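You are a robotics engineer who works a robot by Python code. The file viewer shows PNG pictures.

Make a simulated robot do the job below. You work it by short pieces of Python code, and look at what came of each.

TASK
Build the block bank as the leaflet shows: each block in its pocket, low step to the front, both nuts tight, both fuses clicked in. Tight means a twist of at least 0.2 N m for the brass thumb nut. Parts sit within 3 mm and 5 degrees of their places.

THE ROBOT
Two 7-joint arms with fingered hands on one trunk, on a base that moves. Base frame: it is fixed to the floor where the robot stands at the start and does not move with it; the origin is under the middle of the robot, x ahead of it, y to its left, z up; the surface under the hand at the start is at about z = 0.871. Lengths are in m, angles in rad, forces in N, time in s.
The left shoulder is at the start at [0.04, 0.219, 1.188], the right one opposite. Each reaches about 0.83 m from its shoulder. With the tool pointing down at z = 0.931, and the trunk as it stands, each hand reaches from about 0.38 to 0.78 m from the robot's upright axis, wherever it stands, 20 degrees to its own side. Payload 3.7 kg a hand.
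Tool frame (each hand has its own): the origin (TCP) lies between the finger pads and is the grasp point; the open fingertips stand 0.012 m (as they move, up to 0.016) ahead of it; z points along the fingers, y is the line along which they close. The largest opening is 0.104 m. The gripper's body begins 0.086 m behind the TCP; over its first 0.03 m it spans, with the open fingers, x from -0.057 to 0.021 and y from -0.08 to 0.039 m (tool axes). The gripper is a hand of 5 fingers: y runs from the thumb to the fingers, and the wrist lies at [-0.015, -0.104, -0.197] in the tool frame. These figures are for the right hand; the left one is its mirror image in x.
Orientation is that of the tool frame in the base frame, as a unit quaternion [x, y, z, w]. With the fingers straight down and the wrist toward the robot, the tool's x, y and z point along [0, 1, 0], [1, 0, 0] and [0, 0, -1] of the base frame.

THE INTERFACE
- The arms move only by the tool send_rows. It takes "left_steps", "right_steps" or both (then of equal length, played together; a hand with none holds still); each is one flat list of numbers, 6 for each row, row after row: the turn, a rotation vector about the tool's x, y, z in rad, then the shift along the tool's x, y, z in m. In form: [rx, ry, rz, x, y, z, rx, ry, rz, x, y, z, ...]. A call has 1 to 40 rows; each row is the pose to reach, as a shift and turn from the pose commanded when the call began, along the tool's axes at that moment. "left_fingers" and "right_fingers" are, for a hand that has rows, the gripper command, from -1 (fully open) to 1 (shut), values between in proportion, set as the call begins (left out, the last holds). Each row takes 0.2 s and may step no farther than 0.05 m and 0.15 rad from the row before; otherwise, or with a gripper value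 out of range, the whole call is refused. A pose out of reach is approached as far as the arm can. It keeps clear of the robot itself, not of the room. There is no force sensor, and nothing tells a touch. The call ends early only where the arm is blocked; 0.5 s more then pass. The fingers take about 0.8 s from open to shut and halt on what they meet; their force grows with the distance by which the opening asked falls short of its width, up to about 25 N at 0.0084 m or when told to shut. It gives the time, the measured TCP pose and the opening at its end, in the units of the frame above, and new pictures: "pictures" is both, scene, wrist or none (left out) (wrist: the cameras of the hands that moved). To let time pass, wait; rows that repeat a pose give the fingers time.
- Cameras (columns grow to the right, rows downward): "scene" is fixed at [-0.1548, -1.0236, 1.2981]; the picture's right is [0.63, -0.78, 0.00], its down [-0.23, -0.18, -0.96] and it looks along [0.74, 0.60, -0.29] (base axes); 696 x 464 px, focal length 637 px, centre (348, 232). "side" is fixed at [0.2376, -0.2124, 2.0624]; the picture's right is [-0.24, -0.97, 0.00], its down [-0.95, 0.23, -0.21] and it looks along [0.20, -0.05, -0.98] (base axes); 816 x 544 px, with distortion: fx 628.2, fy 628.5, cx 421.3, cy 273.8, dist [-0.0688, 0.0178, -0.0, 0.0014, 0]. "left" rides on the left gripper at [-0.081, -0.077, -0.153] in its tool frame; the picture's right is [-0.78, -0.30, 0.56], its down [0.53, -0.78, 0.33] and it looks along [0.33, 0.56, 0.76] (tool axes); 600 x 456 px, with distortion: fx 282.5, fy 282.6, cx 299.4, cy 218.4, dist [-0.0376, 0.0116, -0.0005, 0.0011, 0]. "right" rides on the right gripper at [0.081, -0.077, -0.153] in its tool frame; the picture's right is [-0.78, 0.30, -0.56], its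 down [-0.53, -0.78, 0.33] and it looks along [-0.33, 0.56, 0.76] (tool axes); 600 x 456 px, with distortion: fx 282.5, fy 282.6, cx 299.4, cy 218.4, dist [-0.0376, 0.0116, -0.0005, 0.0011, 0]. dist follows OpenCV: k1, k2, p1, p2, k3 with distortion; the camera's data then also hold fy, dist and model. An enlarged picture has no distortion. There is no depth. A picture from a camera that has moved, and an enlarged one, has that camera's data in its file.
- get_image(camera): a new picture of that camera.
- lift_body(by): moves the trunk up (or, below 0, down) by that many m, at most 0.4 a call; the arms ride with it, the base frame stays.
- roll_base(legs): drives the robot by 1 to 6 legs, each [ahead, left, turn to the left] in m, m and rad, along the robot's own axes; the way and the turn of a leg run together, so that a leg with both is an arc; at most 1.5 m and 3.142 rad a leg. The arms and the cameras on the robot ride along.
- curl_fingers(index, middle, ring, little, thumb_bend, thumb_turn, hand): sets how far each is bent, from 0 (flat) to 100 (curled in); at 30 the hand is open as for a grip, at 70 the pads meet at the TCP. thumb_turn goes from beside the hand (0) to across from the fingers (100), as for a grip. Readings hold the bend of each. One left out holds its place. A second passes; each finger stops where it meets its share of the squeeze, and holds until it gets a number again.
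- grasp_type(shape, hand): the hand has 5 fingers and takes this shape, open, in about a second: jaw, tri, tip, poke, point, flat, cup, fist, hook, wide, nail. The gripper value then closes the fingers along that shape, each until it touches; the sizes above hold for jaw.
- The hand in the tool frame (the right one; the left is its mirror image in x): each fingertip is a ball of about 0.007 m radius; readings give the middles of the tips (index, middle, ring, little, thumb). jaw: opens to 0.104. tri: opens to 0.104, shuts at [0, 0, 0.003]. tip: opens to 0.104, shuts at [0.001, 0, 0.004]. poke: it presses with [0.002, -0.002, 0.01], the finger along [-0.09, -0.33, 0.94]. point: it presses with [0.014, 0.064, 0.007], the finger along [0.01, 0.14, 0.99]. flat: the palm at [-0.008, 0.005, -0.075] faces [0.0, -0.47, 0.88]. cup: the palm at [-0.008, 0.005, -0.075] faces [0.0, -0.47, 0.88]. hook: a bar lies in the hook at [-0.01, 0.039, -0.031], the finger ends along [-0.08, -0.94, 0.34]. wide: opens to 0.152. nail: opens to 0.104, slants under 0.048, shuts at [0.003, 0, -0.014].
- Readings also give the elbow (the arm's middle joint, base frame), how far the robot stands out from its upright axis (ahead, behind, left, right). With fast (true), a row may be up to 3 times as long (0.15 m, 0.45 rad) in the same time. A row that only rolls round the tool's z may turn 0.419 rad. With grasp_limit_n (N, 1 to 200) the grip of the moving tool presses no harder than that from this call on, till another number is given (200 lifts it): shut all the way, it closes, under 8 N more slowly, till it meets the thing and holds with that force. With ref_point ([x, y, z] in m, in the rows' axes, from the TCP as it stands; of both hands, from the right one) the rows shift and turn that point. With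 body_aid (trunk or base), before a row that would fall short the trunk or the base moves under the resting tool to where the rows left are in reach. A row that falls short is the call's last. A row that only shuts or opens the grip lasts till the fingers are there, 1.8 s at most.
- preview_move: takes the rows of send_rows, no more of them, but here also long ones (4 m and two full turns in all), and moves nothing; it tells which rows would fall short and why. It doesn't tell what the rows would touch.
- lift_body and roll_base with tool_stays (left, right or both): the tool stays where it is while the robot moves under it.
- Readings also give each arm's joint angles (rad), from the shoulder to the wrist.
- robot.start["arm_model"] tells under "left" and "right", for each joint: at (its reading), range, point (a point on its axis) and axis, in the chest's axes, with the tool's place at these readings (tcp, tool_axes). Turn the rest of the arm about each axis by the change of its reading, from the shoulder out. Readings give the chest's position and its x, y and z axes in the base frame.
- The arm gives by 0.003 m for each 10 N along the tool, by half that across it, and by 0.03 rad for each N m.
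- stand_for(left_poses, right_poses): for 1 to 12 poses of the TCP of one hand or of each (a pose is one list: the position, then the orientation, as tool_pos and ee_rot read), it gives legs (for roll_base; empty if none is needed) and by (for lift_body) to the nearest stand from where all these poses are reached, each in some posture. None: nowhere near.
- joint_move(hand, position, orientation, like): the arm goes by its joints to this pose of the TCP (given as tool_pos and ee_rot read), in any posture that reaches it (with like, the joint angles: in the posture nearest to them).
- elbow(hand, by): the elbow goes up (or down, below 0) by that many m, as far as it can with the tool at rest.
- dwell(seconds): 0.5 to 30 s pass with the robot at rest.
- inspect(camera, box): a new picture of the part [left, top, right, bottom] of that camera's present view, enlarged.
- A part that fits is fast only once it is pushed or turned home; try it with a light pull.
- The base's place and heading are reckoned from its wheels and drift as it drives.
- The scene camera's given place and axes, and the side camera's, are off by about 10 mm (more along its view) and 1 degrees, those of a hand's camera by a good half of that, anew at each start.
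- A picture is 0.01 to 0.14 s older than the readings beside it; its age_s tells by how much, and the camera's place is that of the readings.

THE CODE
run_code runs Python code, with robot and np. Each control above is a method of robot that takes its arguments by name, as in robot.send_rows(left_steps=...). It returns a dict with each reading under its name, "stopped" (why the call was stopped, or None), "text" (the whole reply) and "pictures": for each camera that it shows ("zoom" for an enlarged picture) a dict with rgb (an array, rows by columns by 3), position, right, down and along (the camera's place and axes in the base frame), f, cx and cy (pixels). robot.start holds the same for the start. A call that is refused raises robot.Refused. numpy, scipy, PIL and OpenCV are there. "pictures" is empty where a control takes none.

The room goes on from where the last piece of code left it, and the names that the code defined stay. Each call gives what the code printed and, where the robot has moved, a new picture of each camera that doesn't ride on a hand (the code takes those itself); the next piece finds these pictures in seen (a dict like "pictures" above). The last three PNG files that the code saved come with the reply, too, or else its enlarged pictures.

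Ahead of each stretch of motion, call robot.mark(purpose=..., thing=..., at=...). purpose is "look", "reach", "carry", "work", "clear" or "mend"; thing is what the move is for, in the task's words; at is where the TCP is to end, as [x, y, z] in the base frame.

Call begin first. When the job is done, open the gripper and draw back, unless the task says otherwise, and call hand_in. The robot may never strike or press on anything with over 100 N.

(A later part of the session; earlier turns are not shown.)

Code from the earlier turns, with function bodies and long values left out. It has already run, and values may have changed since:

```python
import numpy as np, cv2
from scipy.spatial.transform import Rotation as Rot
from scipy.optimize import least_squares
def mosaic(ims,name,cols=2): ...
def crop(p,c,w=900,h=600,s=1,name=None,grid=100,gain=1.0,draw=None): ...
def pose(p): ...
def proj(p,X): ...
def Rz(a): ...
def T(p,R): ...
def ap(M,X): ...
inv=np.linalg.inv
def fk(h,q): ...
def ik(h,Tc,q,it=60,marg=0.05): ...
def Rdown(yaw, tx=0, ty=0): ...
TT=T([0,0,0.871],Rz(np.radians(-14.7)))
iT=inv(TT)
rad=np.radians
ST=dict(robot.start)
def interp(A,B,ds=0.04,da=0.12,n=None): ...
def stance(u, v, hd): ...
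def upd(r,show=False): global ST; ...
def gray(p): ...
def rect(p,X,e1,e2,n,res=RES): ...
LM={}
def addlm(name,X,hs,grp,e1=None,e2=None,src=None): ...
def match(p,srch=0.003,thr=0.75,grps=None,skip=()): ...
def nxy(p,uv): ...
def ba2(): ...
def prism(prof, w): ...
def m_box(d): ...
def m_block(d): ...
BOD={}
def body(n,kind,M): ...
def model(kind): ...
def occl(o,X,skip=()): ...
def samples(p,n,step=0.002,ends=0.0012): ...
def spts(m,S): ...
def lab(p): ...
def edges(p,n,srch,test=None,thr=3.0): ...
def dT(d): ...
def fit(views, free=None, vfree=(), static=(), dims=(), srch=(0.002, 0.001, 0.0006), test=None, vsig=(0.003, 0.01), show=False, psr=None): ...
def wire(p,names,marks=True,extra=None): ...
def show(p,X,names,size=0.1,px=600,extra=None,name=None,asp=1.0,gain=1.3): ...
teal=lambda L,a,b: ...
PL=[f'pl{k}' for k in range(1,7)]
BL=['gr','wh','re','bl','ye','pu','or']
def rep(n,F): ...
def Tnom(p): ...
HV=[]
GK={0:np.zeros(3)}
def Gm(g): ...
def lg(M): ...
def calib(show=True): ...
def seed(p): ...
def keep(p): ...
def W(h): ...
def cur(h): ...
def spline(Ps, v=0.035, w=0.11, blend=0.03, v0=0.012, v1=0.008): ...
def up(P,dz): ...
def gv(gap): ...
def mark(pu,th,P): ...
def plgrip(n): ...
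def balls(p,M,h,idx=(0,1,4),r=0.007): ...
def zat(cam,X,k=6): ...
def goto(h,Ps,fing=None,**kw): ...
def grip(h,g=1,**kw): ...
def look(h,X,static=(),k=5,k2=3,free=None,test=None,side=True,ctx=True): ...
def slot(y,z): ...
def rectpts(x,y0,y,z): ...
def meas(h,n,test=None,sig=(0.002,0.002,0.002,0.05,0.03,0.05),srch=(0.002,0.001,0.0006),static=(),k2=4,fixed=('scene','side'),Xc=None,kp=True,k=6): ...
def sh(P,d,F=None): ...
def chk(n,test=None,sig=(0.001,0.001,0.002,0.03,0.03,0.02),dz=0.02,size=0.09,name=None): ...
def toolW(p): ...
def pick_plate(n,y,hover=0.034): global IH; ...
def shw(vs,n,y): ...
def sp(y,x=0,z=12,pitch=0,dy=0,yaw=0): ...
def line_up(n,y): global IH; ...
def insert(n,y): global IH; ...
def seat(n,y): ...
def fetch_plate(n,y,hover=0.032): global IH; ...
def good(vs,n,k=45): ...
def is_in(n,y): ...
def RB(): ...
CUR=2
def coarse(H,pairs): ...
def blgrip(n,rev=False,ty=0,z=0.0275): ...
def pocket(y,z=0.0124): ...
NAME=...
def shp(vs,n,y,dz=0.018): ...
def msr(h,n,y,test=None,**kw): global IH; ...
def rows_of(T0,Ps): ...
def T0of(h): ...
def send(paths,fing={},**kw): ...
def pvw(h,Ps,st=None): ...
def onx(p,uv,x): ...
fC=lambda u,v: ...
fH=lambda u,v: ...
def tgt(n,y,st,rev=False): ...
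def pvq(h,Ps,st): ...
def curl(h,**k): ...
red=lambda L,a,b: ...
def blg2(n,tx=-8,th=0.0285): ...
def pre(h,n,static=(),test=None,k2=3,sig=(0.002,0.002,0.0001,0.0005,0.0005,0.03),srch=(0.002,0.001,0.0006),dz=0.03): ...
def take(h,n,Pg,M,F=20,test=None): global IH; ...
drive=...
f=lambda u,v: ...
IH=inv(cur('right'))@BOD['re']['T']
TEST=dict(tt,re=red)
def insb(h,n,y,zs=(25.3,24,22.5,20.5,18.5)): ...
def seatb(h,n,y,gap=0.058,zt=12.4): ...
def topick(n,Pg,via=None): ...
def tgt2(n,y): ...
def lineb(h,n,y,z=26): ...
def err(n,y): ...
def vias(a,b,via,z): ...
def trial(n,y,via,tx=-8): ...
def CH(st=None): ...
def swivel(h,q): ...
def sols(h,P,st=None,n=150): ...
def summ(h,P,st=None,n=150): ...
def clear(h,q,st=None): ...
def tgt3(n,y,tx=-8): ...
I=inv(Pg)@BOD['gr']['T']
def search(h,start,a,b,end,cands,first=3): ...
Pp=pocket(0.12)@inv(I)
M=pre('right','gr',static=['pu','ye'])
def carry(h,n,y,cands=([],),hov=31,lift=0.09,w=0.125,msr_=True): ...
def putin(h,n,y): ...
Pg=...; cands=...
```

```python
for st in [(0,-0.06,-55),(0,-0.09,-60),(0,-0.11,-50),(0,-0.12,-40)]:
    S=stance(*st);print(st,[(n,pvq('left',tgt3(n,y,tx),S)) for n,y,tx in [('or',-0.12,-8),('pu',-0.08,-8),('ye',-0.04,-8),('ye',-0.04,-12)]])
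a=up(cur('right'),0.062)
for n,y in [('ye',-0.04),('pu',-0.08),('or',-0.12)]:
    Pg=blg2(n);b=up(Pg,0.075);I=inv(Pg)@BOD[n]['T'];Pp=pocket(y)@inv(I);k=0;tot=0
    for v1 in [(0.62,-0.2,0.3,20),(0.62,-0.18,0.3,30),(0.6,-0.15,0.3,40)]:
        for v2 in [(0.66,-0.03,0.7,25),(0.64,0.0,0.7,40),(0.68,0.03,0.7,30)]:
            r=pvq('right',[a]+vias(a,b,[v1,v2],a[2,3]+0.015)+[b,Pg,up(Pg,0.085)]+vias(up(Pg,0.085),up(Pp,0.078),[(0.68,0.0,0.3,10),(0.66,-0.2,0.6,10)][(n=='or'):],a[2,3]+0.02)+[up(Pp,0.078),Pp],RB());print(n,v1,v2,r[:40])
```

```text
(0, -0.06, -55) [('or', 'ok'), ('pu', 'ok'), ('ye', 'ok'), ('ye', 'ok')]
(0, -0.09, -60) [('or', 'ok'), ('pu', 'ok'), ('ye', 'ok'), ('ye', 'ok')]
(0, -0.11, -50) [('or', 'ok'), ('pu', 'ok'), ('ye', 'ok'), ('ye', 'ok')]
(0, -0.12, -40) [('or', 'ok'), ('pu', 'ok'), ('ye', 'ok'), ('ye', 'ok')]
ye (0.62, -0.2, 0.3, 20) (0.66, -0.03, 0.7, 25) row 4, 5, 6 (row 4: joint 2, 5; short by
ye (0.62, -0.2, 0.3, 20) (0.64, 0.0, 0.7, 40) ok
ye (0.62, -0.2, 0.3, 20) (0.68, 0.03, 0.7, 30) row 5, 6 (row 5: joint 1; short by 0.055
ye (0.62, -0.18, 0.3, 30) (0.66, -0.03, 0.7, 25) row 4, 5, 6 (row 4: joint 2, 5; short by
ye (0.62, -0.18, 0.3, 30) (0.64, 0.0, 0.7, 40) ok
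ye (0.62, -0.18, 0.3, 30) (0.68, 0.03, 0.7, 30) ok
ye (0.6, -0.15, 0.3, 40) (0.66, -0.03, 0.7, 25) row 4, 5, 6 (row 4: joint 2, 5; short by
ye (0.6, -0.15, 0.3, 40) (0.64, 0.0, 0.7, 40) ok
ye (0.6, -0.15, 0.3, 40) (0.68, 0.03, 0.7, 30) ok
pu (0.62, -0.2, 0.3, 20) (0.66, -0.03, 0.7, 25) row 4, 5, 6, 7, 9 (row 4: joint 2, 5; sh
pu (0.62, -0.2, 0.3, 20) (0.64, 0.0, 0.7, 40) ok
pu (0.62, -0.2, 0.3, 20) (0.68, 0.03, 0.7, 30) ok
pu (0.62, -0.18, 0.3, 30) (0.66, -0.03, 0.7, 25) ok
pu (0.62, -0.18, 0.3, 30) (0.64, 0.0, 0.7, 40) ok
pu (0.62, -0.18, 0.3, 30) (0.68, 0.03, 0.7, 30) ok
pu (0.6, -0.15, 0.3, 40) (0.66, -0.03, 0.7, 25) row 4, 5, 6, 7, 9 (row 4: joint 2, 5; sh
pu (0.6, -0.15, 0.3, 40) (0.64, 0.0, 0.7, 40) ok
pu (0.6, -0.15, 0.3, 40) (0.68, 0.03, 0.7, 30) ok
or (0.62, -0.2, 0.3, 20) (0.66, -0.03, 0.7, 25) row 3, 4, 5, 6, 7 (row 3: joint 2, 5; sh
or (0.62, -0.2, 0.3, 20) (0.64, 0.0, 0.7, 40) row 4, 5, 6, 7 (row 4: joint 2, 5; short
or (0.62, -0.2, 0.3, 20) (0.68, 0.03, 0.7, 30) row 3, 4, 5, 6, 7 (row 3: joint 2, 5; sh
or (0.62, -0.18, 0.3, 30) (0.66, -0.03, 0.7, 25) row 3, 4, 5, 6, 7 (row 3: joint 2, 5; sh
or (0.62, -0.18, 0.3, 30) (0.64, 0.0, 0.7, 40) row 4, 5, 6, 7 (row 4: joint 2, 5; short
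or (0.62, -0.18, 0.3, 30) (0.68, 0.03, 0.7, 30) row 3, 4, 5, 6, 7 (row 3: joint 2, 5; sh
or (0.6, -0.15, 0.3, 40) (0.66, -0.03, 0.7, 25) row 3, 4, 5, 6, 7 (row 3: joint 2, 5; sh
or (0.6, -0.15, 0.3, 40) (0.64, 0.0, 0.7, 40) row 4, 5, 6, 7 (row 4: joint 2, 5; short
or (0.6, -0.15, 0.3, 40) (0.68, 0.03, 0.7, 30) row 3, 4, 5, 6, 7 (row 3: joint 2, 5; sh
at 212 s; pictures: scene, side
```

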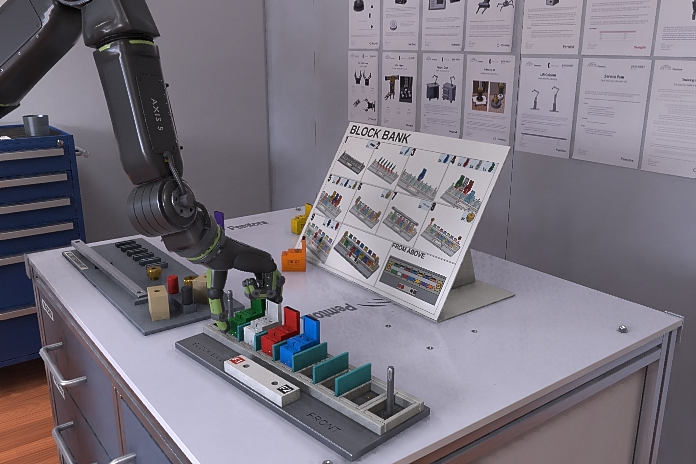

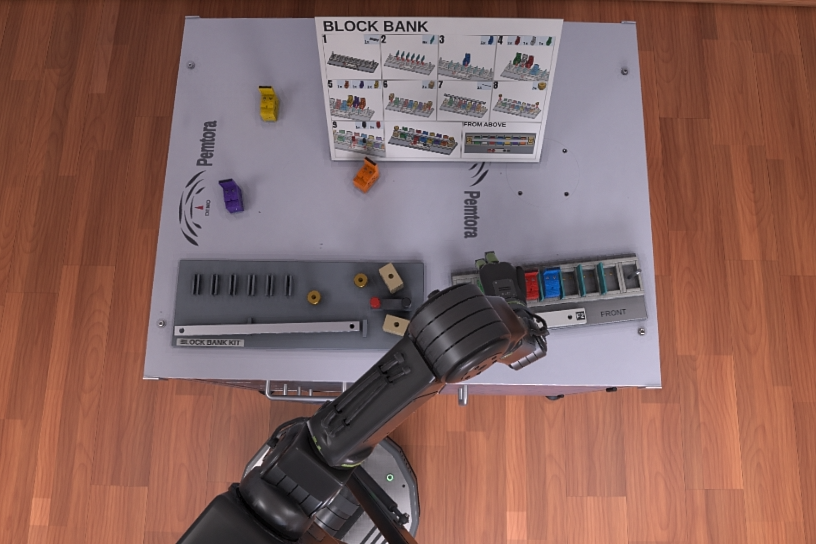

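```python
c=cur('right');a=up(c,0.07);ok=False
for pk in [(0.30,-0.45,1.08,-10),(0.36,-0.42,1.08,10),(0.40,-0.35,1.10,20)]:
    Pp=RB()@T(pk[:3],Rdown(rad(pk[3])));path=spline([c,a,Pp],blend=0.06,w=0.125)
    if pvw('right',path): ok=True;break
if ok:
    print(pk);mark('clear','green block',Pp);send({'right':path});print(ST['right_joint angles'],ST['right_elbow'],swivel('right',np.array(ST['right_joint angles'])))
    mosaic(chk('gr',dz=0.04,size=0.12),'b.png')
    print(ap(iT,ST['right_elbow']),ap(iT,cur('right')[:3,3]),ap(iT,cur('left')[:3,3]),ap(iT,ST['left_elbow']))
```

```text
right hand would fall short: row 7, 8, 9, 10, 11, 12, 13, 14, 15 (row 7: joint 1, 2 at its end (1 is at the shoulder); short by 0.016 m and 0.035 rad; another posture of the arm reaches the last pose; with body_aid the robot looks for a place from which the rows are in reach)
right hand would fall short: row 7, 8, 9, 10, 11, 12, 13, 14, 15, 16, 17 (row 7: joint 1, 2 at its end (1 is at the shoulder); short by 0.008 m and 0.017 rad; another posture of the arm reaches the last pose; with body_aid the robot looks for a place from which the rows are in reach)
right hand would fall short: row 7, 8, 9, 10, 11, 12, 13, 14, 15, 16, 17, 18, 19 (row 7: joint 1, 2 at its end (1 is at the shoulder); short by 0.008 m and 0.017 rad; another posture of the arm reaches the last pose; with body_aid the robot looks for a place from which the rows are in reach)
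at 212 s; pictures: scene, side
```

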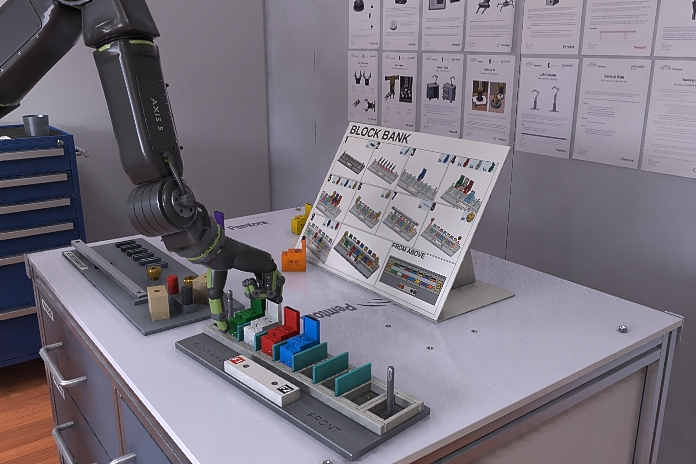

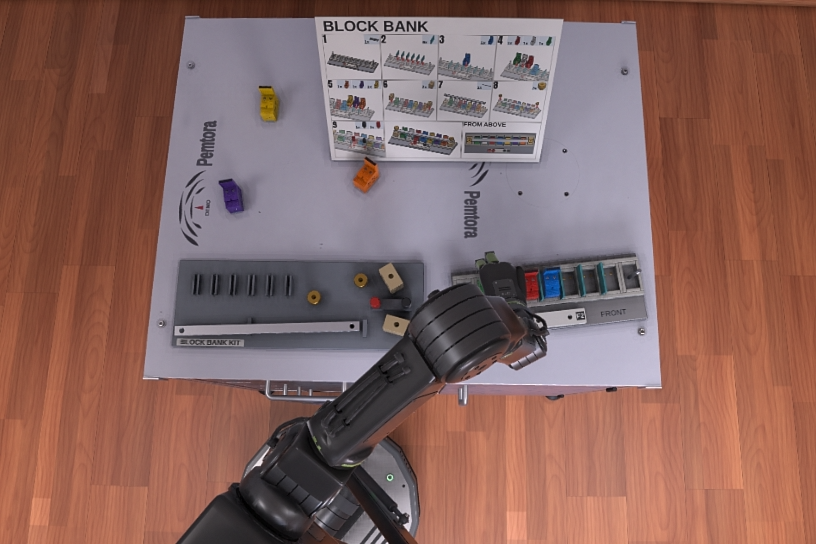

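```python
def reach(h,n,Pg,cands,lift=0.062,over=0.075,stop=0.02,fing=None,w=0.125):
    c=cur(h);a=up(c,lift);b=up(Pg,over)
    for via in cands:
        path=spline([c,a]+vias(a,b,via,max(a[2,3],b[2,3])+0.01)+[b,up(Pg,stop)],blend=0.04,w=w)
        if len(path)<=39 and pvw(h,path+[Pg]): break
    else: print('NO PATH');return False
    print(via,len(path));mark('reach',NAME[n],Pg);r=send({h:path},{} if fing is None else {h:fing});print(ST[h+'_joint angles'],ap(iT,ST[h+'_elbow']),round(swivel(h,np.array(ST[h+'_joint angles']))));return not r['stopped']
if reach('right','ye',blg2('ye'),[[(0.62,-0.18,0.3,30),(0.66,0.015,0.7,35)],[(0.62,-0.18,0.3,30),(0.64,0.0,0.7,40)],[(0.6,-0.15,0.3,40),(0.64,0.0,0.7,40)]]):
    M=pre('right','ye');mosaic(chk('gr',dz=0.04,size=0.12),'b.png')
```

```text
every row is in reach
[(0.62, -0.18, 0.3, 30), (0.66, 0.015, 0.7, 35)] 24
right t 218.7 meas-cmd mm [-0.4 -1.1  0.1] mrad [-0. -2. -2.] gap 0.0579
[0.972, 0.845, -0.45, 0.812, 0.365, -1.08, 0.696] [0.4854 0.0271 0.2075] 48
scene/ye:149/222 side/ye:72/131
part moved [-0.033  -0.0406  0.039   0.0095 -0.0113 -1.6348]
right/ye:168/221
right marks 2 med mm 0.03
tool vs cmd [-1.9553  0.8577 -0.495   0.9754  0.1638  2.1616]
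scene/gr:146/174 side/gr:136/195
gr [  0.3  119.87  12.14] [ 0.1   0.01 -0.18]
at 219 s; pictures: scene, side, a.png, b.png
```

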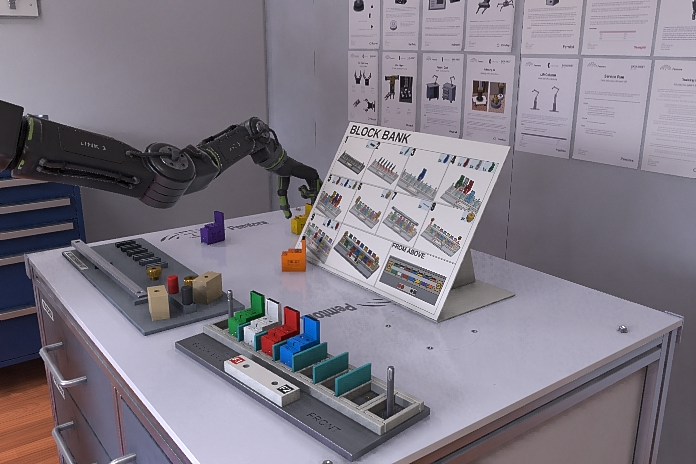

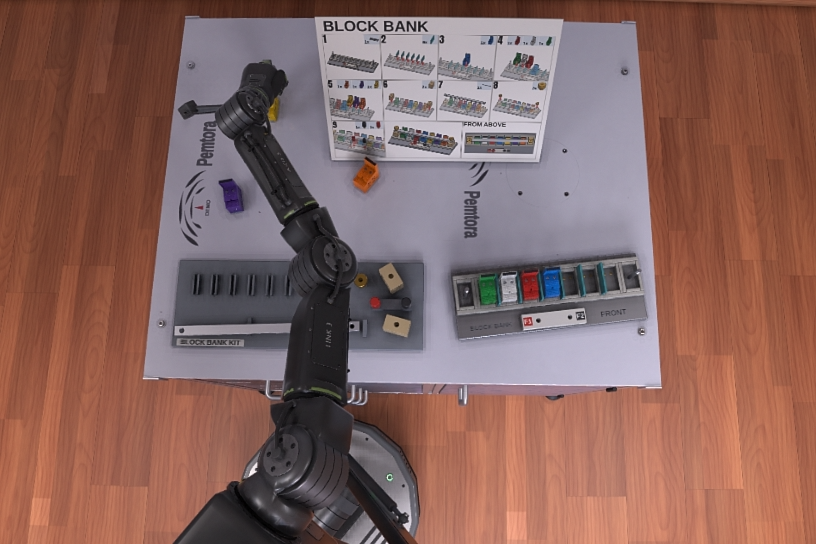

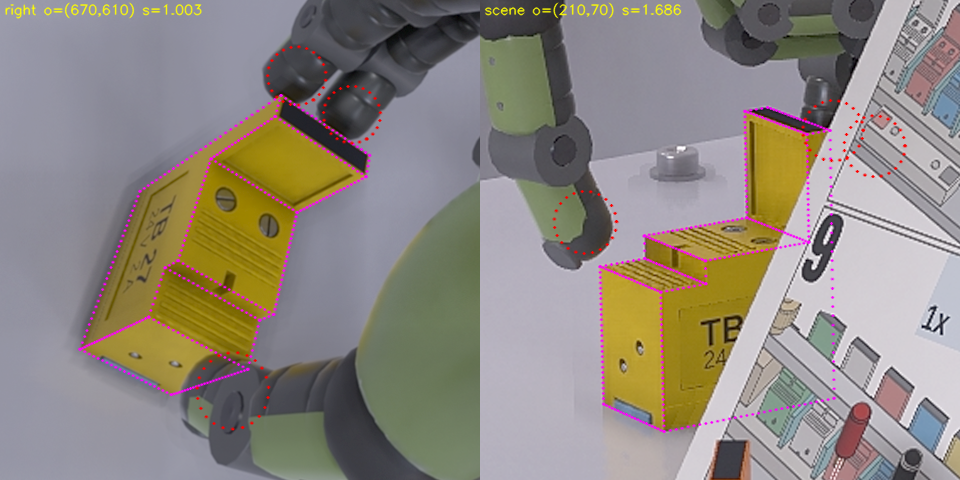

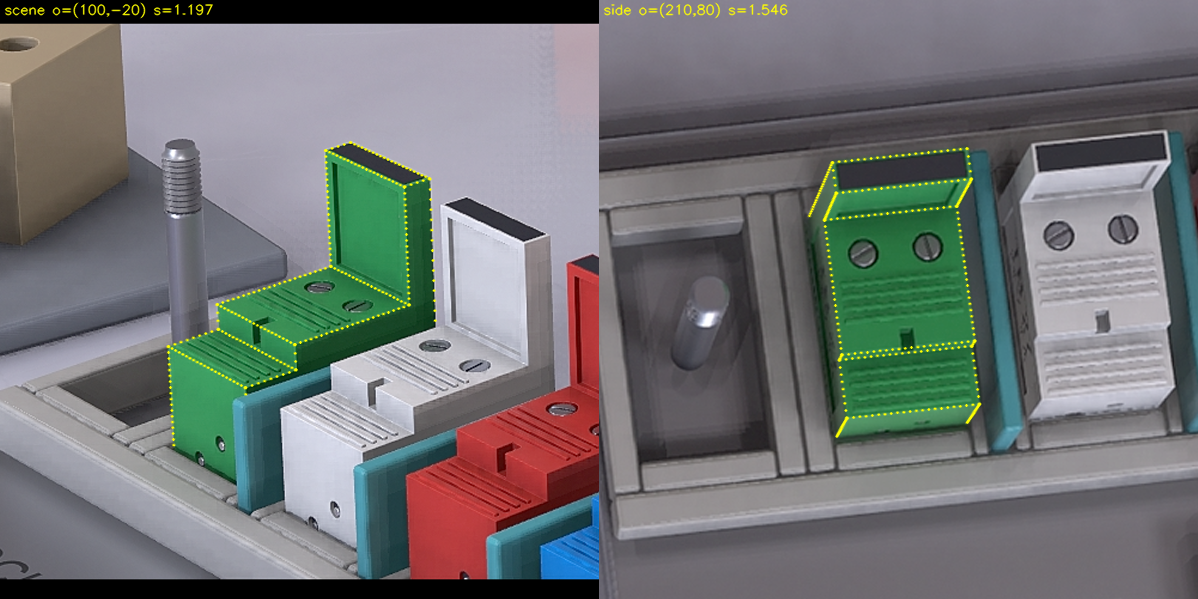

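```python
take('right','ye',blg2('ye'),M)
c=cur('right');P1=TT@T([0.69,0.12,0.105],Rz(rad(25)))@inv(IH)
def simq(h,Ps,st,q):
    out=[];A=Ps[0]
    for B in Ps[1:]:
        for P in interp(A,B,0.02,0.08):
            q,e=ik(h,inv(CH(st))@P,q);el=ap(iT@CH(st),fk(h,q)[2][3]);out.append(np.r_[el,e])
        A=B
    return np.array(out),q
def tgt4(n,y):
    Pg=blg2(n);I=inv(Pg)@BOD[n]['T'];Pp=pocket(y)@inv(I)
    return [up(Pg,0.07),Pg,up(Pg,0.09),up(Pp,0.078),Pp,up(Pp,0.065)]
Pp=pocket(-0.04)@inv(IH)
for st in [(0,0.05,24),(0,0.06,20),(0,0.03,28)]:
    S=stance(*st);tr=S@inv(RB());seq=[tr@up(c,0.07),tr@P1,up(Pp,0.078),Pp,up(Pp,0.065)]+tgt4('pu',-0.08)
    o,q=simq('right',[tr@c]+seq+tgt4('or',-0.12),S,np.array(ST['right_joint angles']));ov=o[o[:,0]>0.27]
    print(st,pvq('right',seq,S),pvq('right',seq[:5]+tgt4('or',-0.12),S),ap(iT,(tr@P1)[:3,3]),'lowest elbow over bench',ov[ov[:,2].argmin()],o[:,3].max())
```

```text
right t 219.4 meas-cmd mm [-1.  -1.6  0.4] mrad [-3.  1. -0.] gap 0.0579
right t 220.9 meas-cmd mm [-1.2 -1.8  0.7] mrad [-0. -2. -0.] gap 0.0388
[[0.0099, 0.0263, 0.0042], [-0.0082, 0.0261, 0.0035], [-0.0239, -0.0067, -0.0612], [-0.0356, -0.0071, -0.0659], [-0.0002, -0.0285, 0.0033]]
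scene/ye:74/217 side/ye:51/106
part moved [-0.5368 -0.0842 -0.2407 -1.3093 19.2988  0.0276]
right/ye:119/206
right marks 2 med mm 0.05
ye [-0.53 -6.06 36.22] [-179.92   -8.95   90.21]
(0, 0.05, 24) ok ok [ 0.6138 -0.2668  0.1417] lowest elbow over bench [ 0.3809 -0.2182  0.1503  0.    ] 0.00019916370356161948
(0, 0.06, 20) ok ok [ 0.5902 -0.2989  0.1417] lowest elbow over bench [ 0.3638 -0.2308  0.1521  0.    ] 0.00019603954060709691
(0, 0.03, 28) ok ok [ 0.6344 -0.2432  0.1417] lowest elbow over bench [ 0.3937 -0.2238  0.1482  0.    ] 0.00019199775931611613
at 221 s; pictures: scene, side, a.png
```

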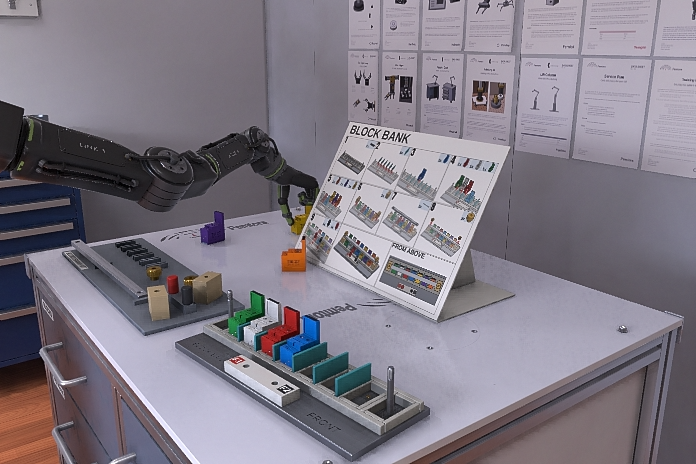

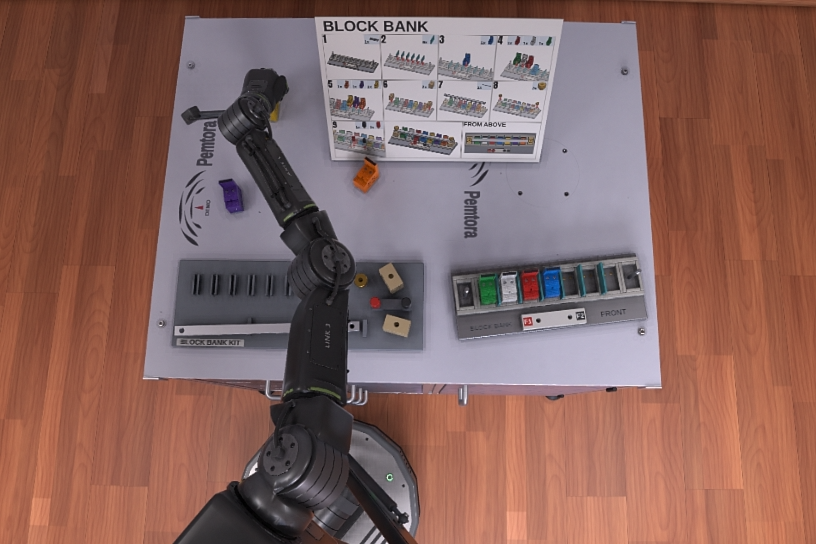

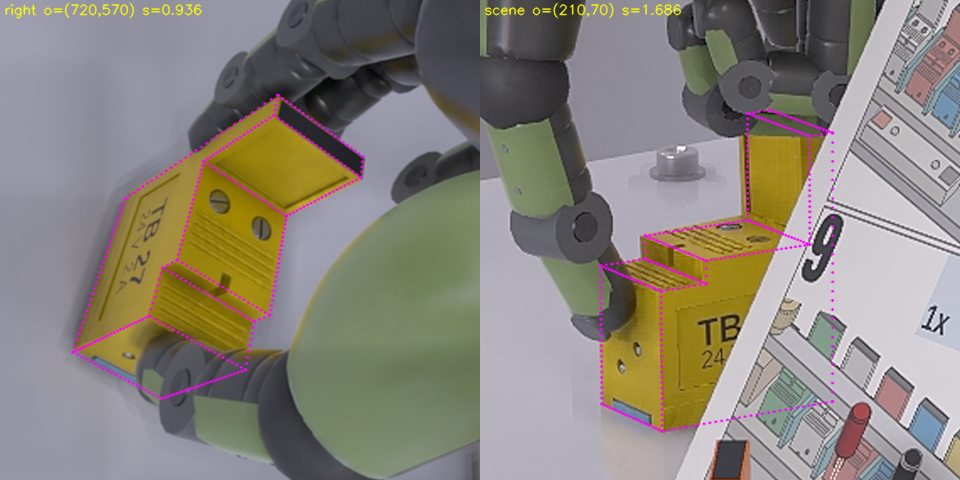

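```python
IHn=T([-0.0002,-0.005,0.0355],Rot.from_euler('xyz',[180,-6.5,90.3],degrees=True).as_matrix());IH=IHn.copy()
mark('carry','yellow block',pocket(-0.04)@inv(IH))
c=cur('right');P1=TT@T([0.68,0.12,0.105],Rz(rad(28)))@inv(IH)
path=spline([c,up(c,0.07),P1],blend=0.07)
if pvw('right',path):
    send({'right':path});el=ap(iT,Gm(GK[CUR])[:3,:3]@np.array(ST['right_elbow']));print(el,ST['right_joint angles'])
    if el[2]>0.15:
        S4=stance(0,0.06,22);drive(S4);BOD['ye']['T']=cur('right')@IH
        H=look('right',None);crop(H,(950,700),1900,1450,0.5,'a.png',draw=wire(H,PL+BL+['spA','spB']))
```

```text
every row is in reach
right t 223.7 meas-cmd mm [-1.6 -2.6 -0.2] mrad [-3. -5. -4.] gap 0.0381
[ 0.4114 -0.1825  0.4207] [0.309, 1.951, -0.579, 1.955, 1.155, -0.658, 1.005]
leg [-0.032 -0.043 -0.522]
226.2 [ 0.0126 -0.0081 -0.0122] [ 0.0075 -0.0077 -0.0006]
at 226 s; pictures: scene, side, a.png
```

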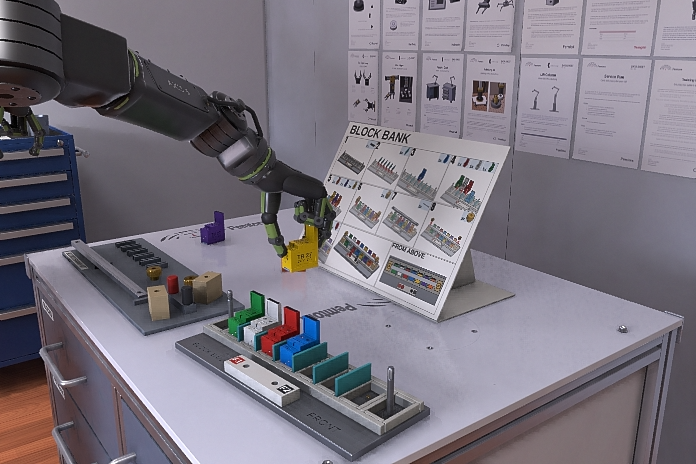

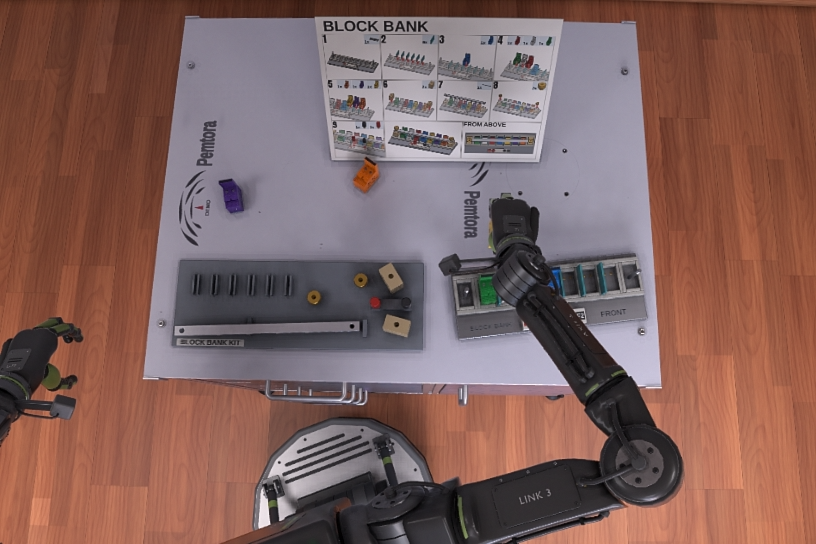

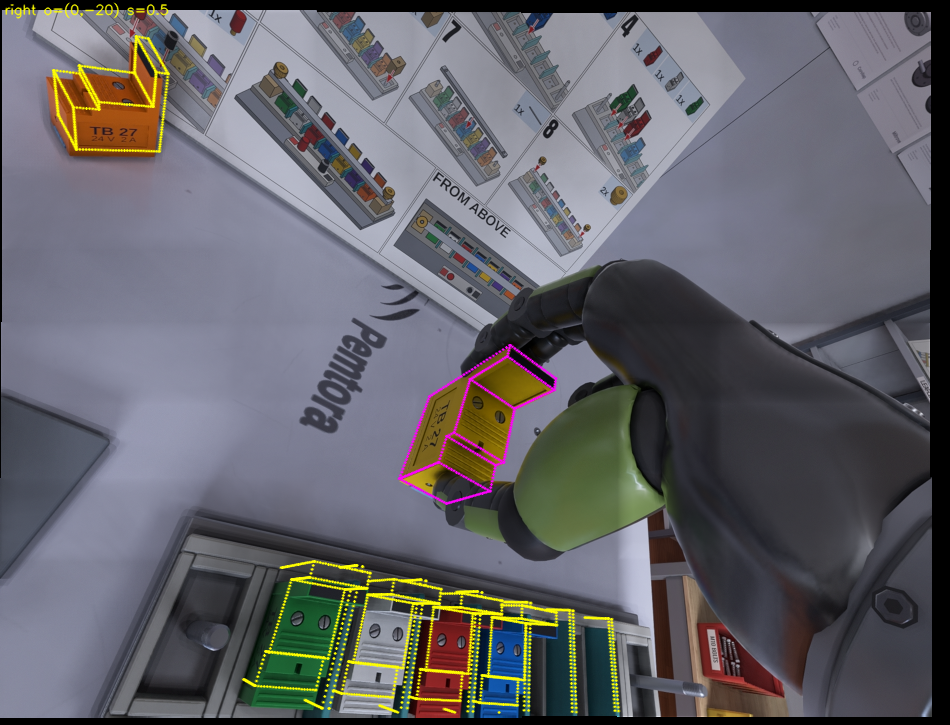

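```python
def register(H,static=()):
    m=match(H,0.018,0.85,grps=('tb','lf','txt','fb','kit'));X=np.array([LM[n]['X'] for n in m]);q=np.array(list(m.values()))
    def res(g):
        GK[CUR]=g;seed(H);return (proj(H,X)-q).ravel()
    s=least_squares(res,GK[CUR],x_scale=0.01,loss='cauchy',f_scale=5);res(s.x);print('coarse',len(m),s.x,np.median(np.abs(s.fun)))
    fit([H],vfree=[H],static=static,srch=(0.003,0.0015,0.0007),show=True,test=TEST,vsig=(0.004,0.01));HV.append((H['cam'],CUR,Tnom(H),T(*pose(H))));calib(False)
    print('stand',ap(iT,RB()[:3,3]),np.degrees(lg(iT@RB())[5]))
register(H,['or','gr'])
BOD['ye']['T']=toolW(H)@IH;X=BOD['ye']['T'][:3,3]+[0,0,0.03];zC=zat('scene',X)
fit([H,zC],{'ye':[0.002,0.002,0.002,0.05,0.05,0.05]},show=True);rep('ye',toolW(H))
IH=inv(cur('right'))@BOD['ye']['T']
c=cur('right');Ph=sp(-0.04,0,31)@inv(IH);b=up(Ph,0.062)
path=spline([c,b,Ph],blend=0.03)
if pvw('right',path):
    send({'right':path});print(ST['right_joint angles'],ST['right_elbow'])
    vs=msr('right','ye',-0.04,TEST,srch=(0.004,0.002,0.001,0.0006))
```

```text
coarse 50 [ 0.0152 -0.007  -0.0027] 0.2837273317031759
right/or:158/242 right/gr:137/170
right marks 50 med mm 0.09
stand [ 0.0071  0.063  -0.871 ] 21.85260255496128
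right/ye:151/204 scene/ye:181/229
ye [-0.3  -4.43 35.86] [-179.82   -6.35   89.95]
every row is in reach
right t 228.9 meas-cmd mm [ 0.5 -0.1 -0.8] mrad [ 3. -0. -2.] gap 0.038
[0.913, 2.023, -1.456, 1.7, 2.056, -0.318, -0.319] [0.0179, -0.4475, 1.2608]
right/pl1:5/9 right/pl2:1/1 right/pl3:44/46 right/pl4:43/48 right/pl5:29/52 right/pl6:68/73
right marks 28 med mm 0.06
right/ye:160/184 scene/ye:156/176 side/ye:121/148
ye [  0.11 -39.29  30.61] [ 0.69  0.26 -0.58]
ye [ 0.52 -4.71 36.09] [-179.25   -6.58   90.52]
at 229 s; pictures: scene, side, a.png
```

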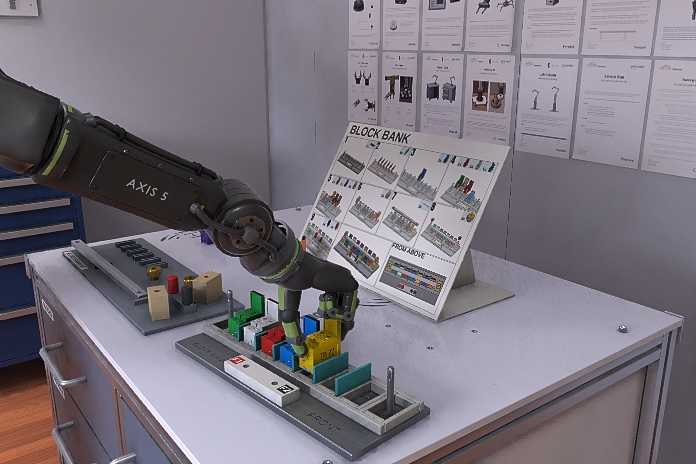

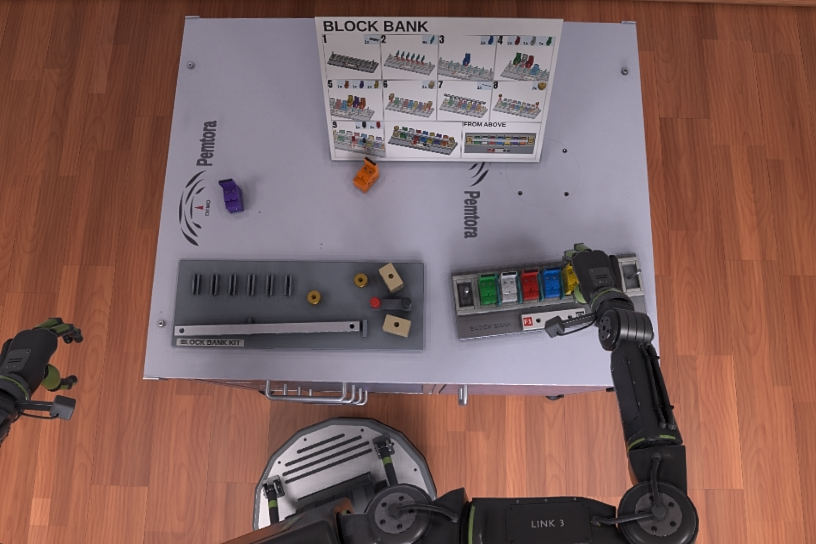

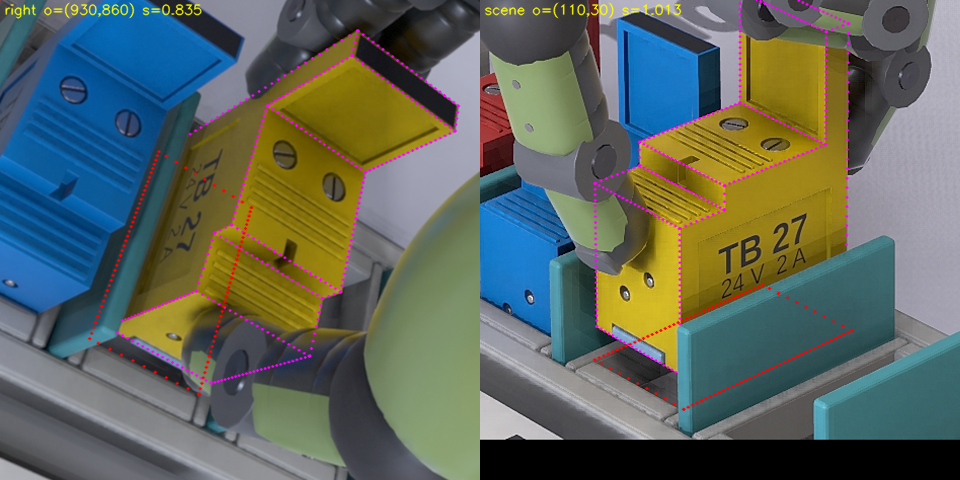

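```python
if putin('right','ye',-0.04):
    seatb('right','ye',-0.04,zt=12.3)
    if reach('right','pu',blg2('pu'),[[],[(0.62,-0.1,0.5,10)],[(0.62,-0.1,0.5,25)]],lift=0.068):
        M=pre('right','pu');mosaic(chk('ye',dz=0.04,size=0.12),'b.png')
```

```text
right t 229.8 meas-cmd mm [-1.   0.7 -0.4] mrad [-2.  4. -7.] gap 0.0379
right/pl1:3/5 right/pl3:43/51 right/pl4:48/52 right/pl5:25/54 right/pl6:73/75
right marks 29 med mm 0.06
right/ye:150/184 scene/ye:149/173 side/ye:93/120
ye [ -0.34 -39.7   26.24] [-0.52  0.14  0.51]
ye [-0.08 -4.63 36.09] [-179.5    -6.58   89.81]
right t 231.3 meas-cmd mm [ 0.3  1.4 -1.3] mrad [-4. -0.  5.] gap 0.0379
right/pl1:0/1 right/pl2:4/4 right/pl3:47/53 right/pl4:49/53 right/pl5:24/52 right/pl6:72/78
right marks 29 med mm 0.06
right/ye:138/166 scene/ye:123/152 side/ye:86/110
ye [  0.09 -40.16  18.76] [ 0.11 -0.2   0.67]
ye [-0.03 -4.59 35.99] [-179.27   -6.57   89.63]
in
right t 232.0 meas-cmd mm [1.5 1.  0.2] mrad [-4. -0.  5.] gap 0.0379
right t 233.3 meas-cmd mm [1.3 1.  0.3] mrad [-4. -0.  5.] gap 0.0583
every row is in reach
[] 26
right t 239.8 meas-cmd mm [ 1.   0.7 -1. ] mrad [-2.  4.  4.] gap 0.058
[1.115, 0.159, -0.934, 1.072, 0.297, -1.269, 0.892] [ 0.3881 -0.0438  0.1886] 51
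scene/pu:192/231 side/pu:53/101
part moved [-0.0274  0.0307  0.0188  0.0105  0.0431  2.0295]
right/pu:159/197
right marks 13 med mm 0.04
tool vs cmd [ 1.4012 -0.5049  0.2419  4.9204 -2.369  -3.676 ]
scene/ye:150/174 side/ye:131/192
ye [ -0.28 -40.13  12.1 ] [0.05 0.02 0.47]
at 240 s; pictures: scene, side, a.png, b.png
```

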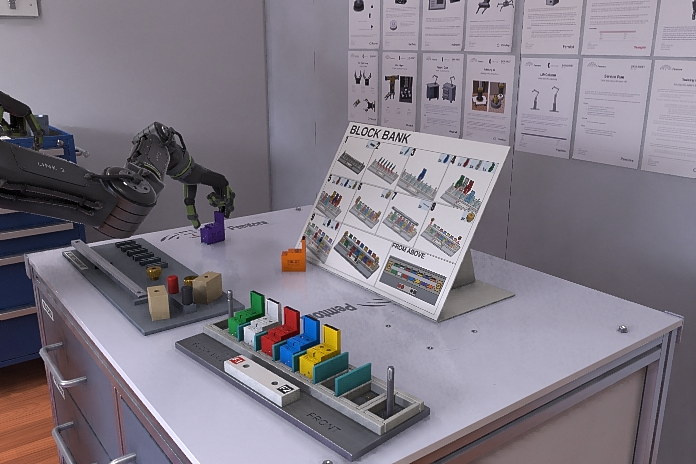

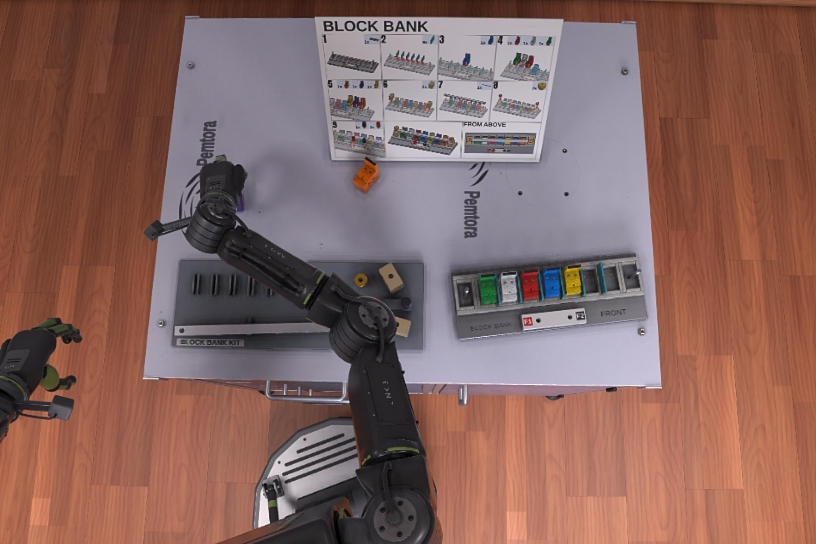

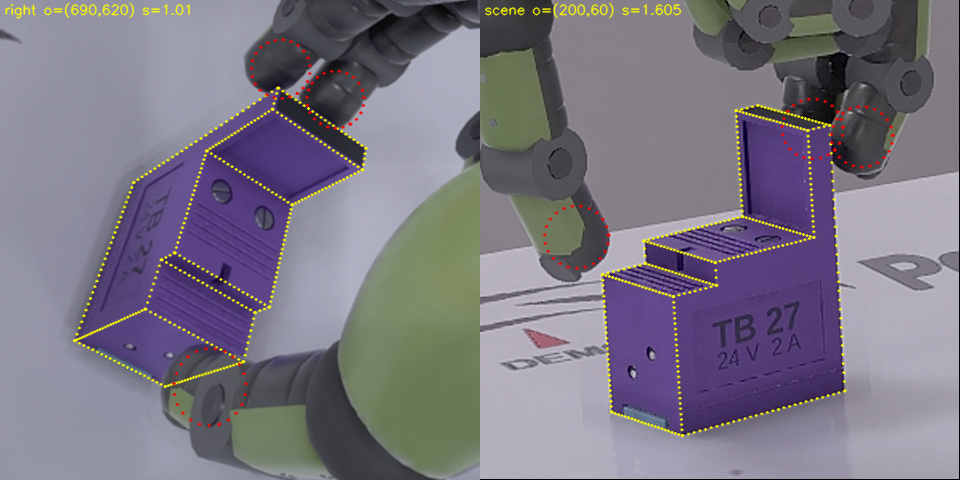

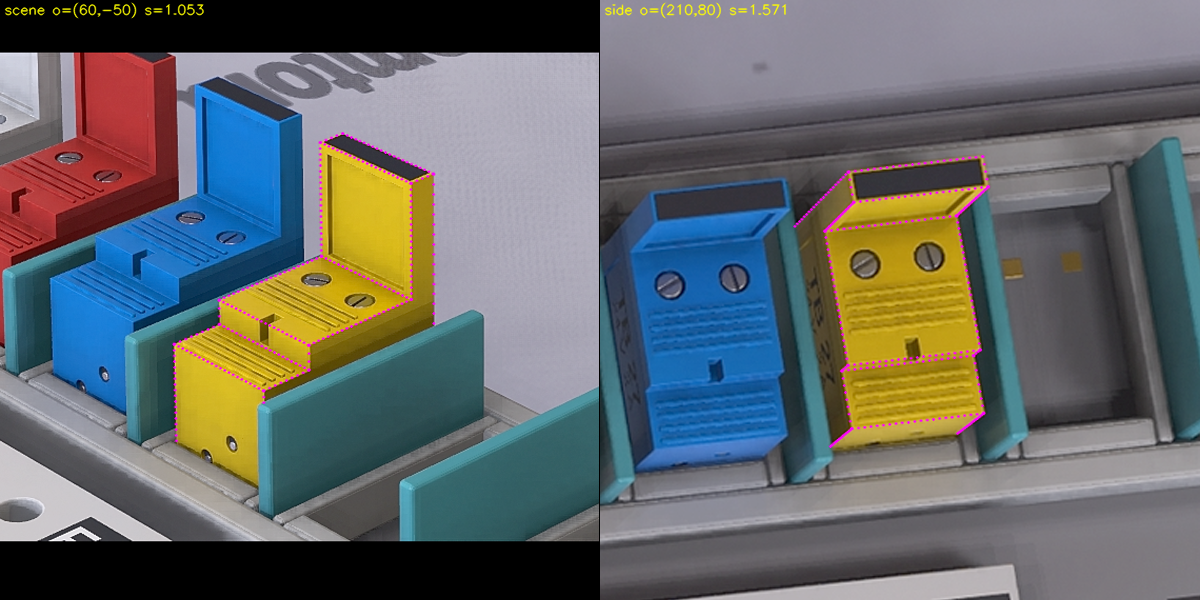

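```python
take('right','pu',blg2('pu'),M);IH=IHn.copy()
vs=carry('right','pu',-0.08,[[],[(0.62,-0.1,0.5,10)]],lift=0.098)
if vs and good(vs,'pu'): ok=putin('right','pu',-0.08)
```

```text
right t 240.5 meas-cmd mm [ 0.8  0.7 -2. ] mrad [-2.  4.  2.] gap 0.058
right t 242.0 meas-cmd mm [-0.1  0.5 -0.8] mrad [1. 4. 2.] gap 0.0389
[[0.0097, 0.0265, 0.0036], [-0.0093, 0.0266, 0.0034], [-0.024, -0.0073, -0.0606], [-0.0357, -0.0072, -0.0667], [-0.0001, -0.0292, 0.0023]]
scene/pu:161/223 side/pu:26/82
part moved [ -0.0383  -0.0914   0.5128  -3.6523 -22.3953  -0.6003]
right/pu:167/199
right marks 13 med mm 0.03
pu [-0.24 -4.58 34.87] [179.98  -6.47  90.12]
every row is in reach
[] 28
right t 248.6 meas-cmd mm [-0.7 -0.6 -0.6] mrad [-1.  3. -1.] gap 0.0381
[1.07, 1.993, -1.543, 1.538, 2.206, -0.443, -0.559] [0.0113, -0.4527, 1.2406]
right/pl1:1/2 right/pl2:62/76 right/pl3:42/47 right/pl4:44/51 right/pl5:51/53 right/pl6:27/27
right marks 23 med mm 0.05
right/pu:193/218 scene/pu:145/160 side/pu:119/161
pu [ -0.9  -81.55  31.39] [-0.92  0.05 -0.35]
pu [-0.94 -4.43 35.44] [179.25  -6.29  90.57]
right t 249.5 meas-cmd mm [2.  0.5 0.2] mrad [-2.  1. -1.] gap 0.0381
right/pl2:67/76 right/pl3:38/54 right/pl4:44/50 right/pl5:65/70 right/pl6:31/32
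right marks 23 med mm 0.06
right/pu:163/188 scene/pu:144/166 side/pu:97/145
pu [  0.15 -78.99  26.86] [ 0.06 -0.13  0.05]
pu [-0.98 -4.5  35.32] [179.09  -6.32  90.66]
right t 250.9 meas-cmd mm [-1.   0.1 -0.7] mrad [-1. -2.  0.] gap 0.0378
right/pl1:20/20 right/pl2:63/75 right/pl3:34/55 right/pl4:45/50 right/pl5:71/74 right/pl6:28/28
right marks 24 med mm 0.05
right/pu:151/173 scene/pu:114/135 side/pu:90/129
pu [  0.05 -79.94  17.77] [ 0.09 -0.2   0.15]
pu [-0.97 -4.43 35.3 ] [179.13  -6.23  90.6 ]
in
at 251 s; pictures: scene, side, a.png
```

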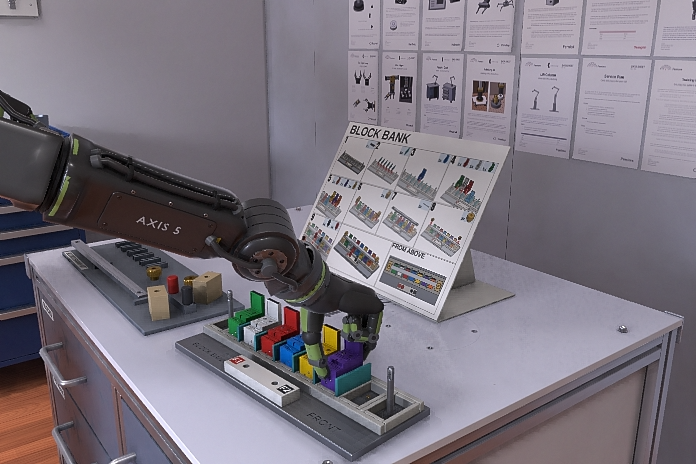

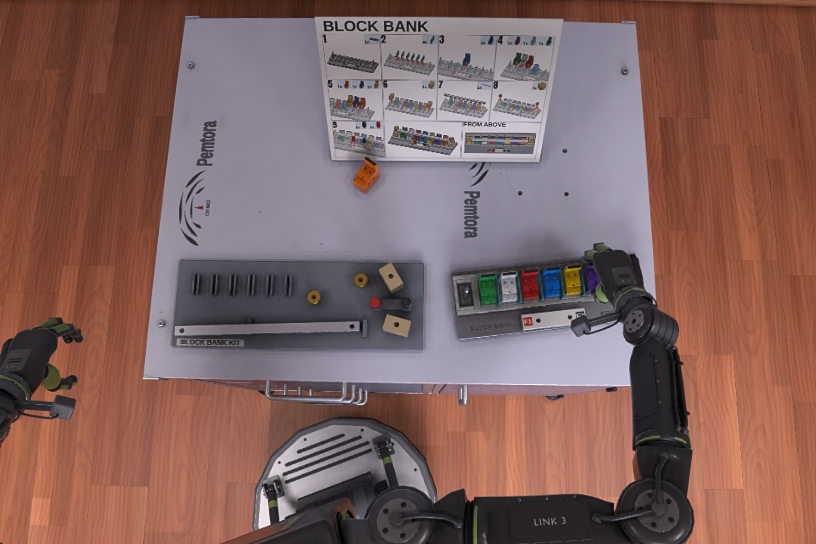

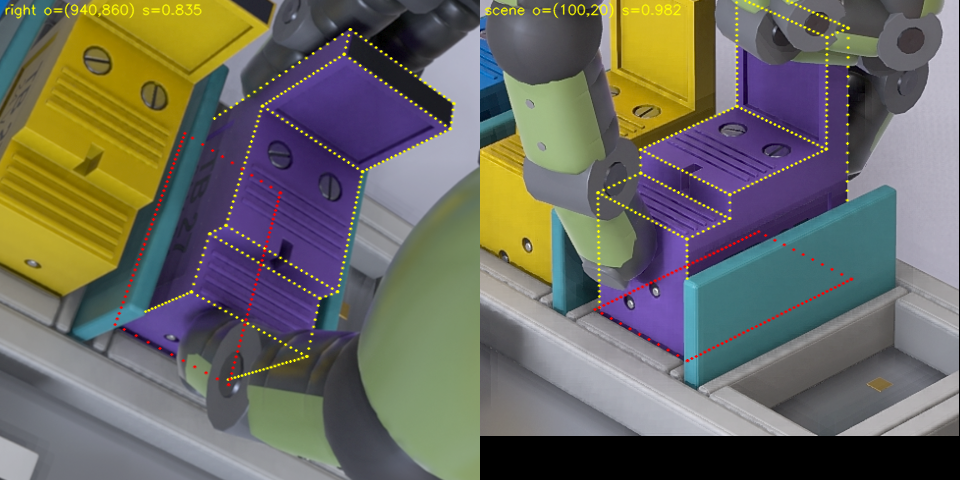

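```python
seatb('right','pu',-0.08,zt=12.3)
if reach('right','or',blg2('or'),[[],[(0.62,-0.2,0.5,10)],[(0.62,-0.2,0.5,25)]],lift=0.068):
    M=pre('right','or');mosaic(chk('pu',dz=0.04,size=0.12),'b.png')
```

```text
right t 251.6 meas-cmd mm [0.2 1.2 0.2] mrad [-1. -2.  3.] gap 0.0378
right t 252.9 meas-cmd mm [-0.1  1.2 -0. ] mrad [ 1. -0.  0.] gap 0.0583
every row is in reach
[] 20
right t 257.4 meas-cmd mm [ 0.1  2.9 -0.7] mrad [-3.  0.  0.] gap 0.058
[1.009, 0.473, -0.742, 1.213, 0.106, -1.667, 1.29] [ 0.3874 -0.1505  0.1706] 49
scene/or:199/222 side/or:24/52
part moved [-0.0094 -0.1148  0.0575 -0.0651 -0.0953 -0.4893]
right/or:175/234
right marks 38 med mm 0.05
tool vs cmd [ 1.208  -2.966  -0.2949 -0.0034 -2.7679 -2.2635]
scene/pu:171/177 side/pu:151/190
pu [ -0.12 -79.9   12.16] [-0.02  0.14 -0.07]
at 257 s; pictures: scene, side, a.png, b.png
```

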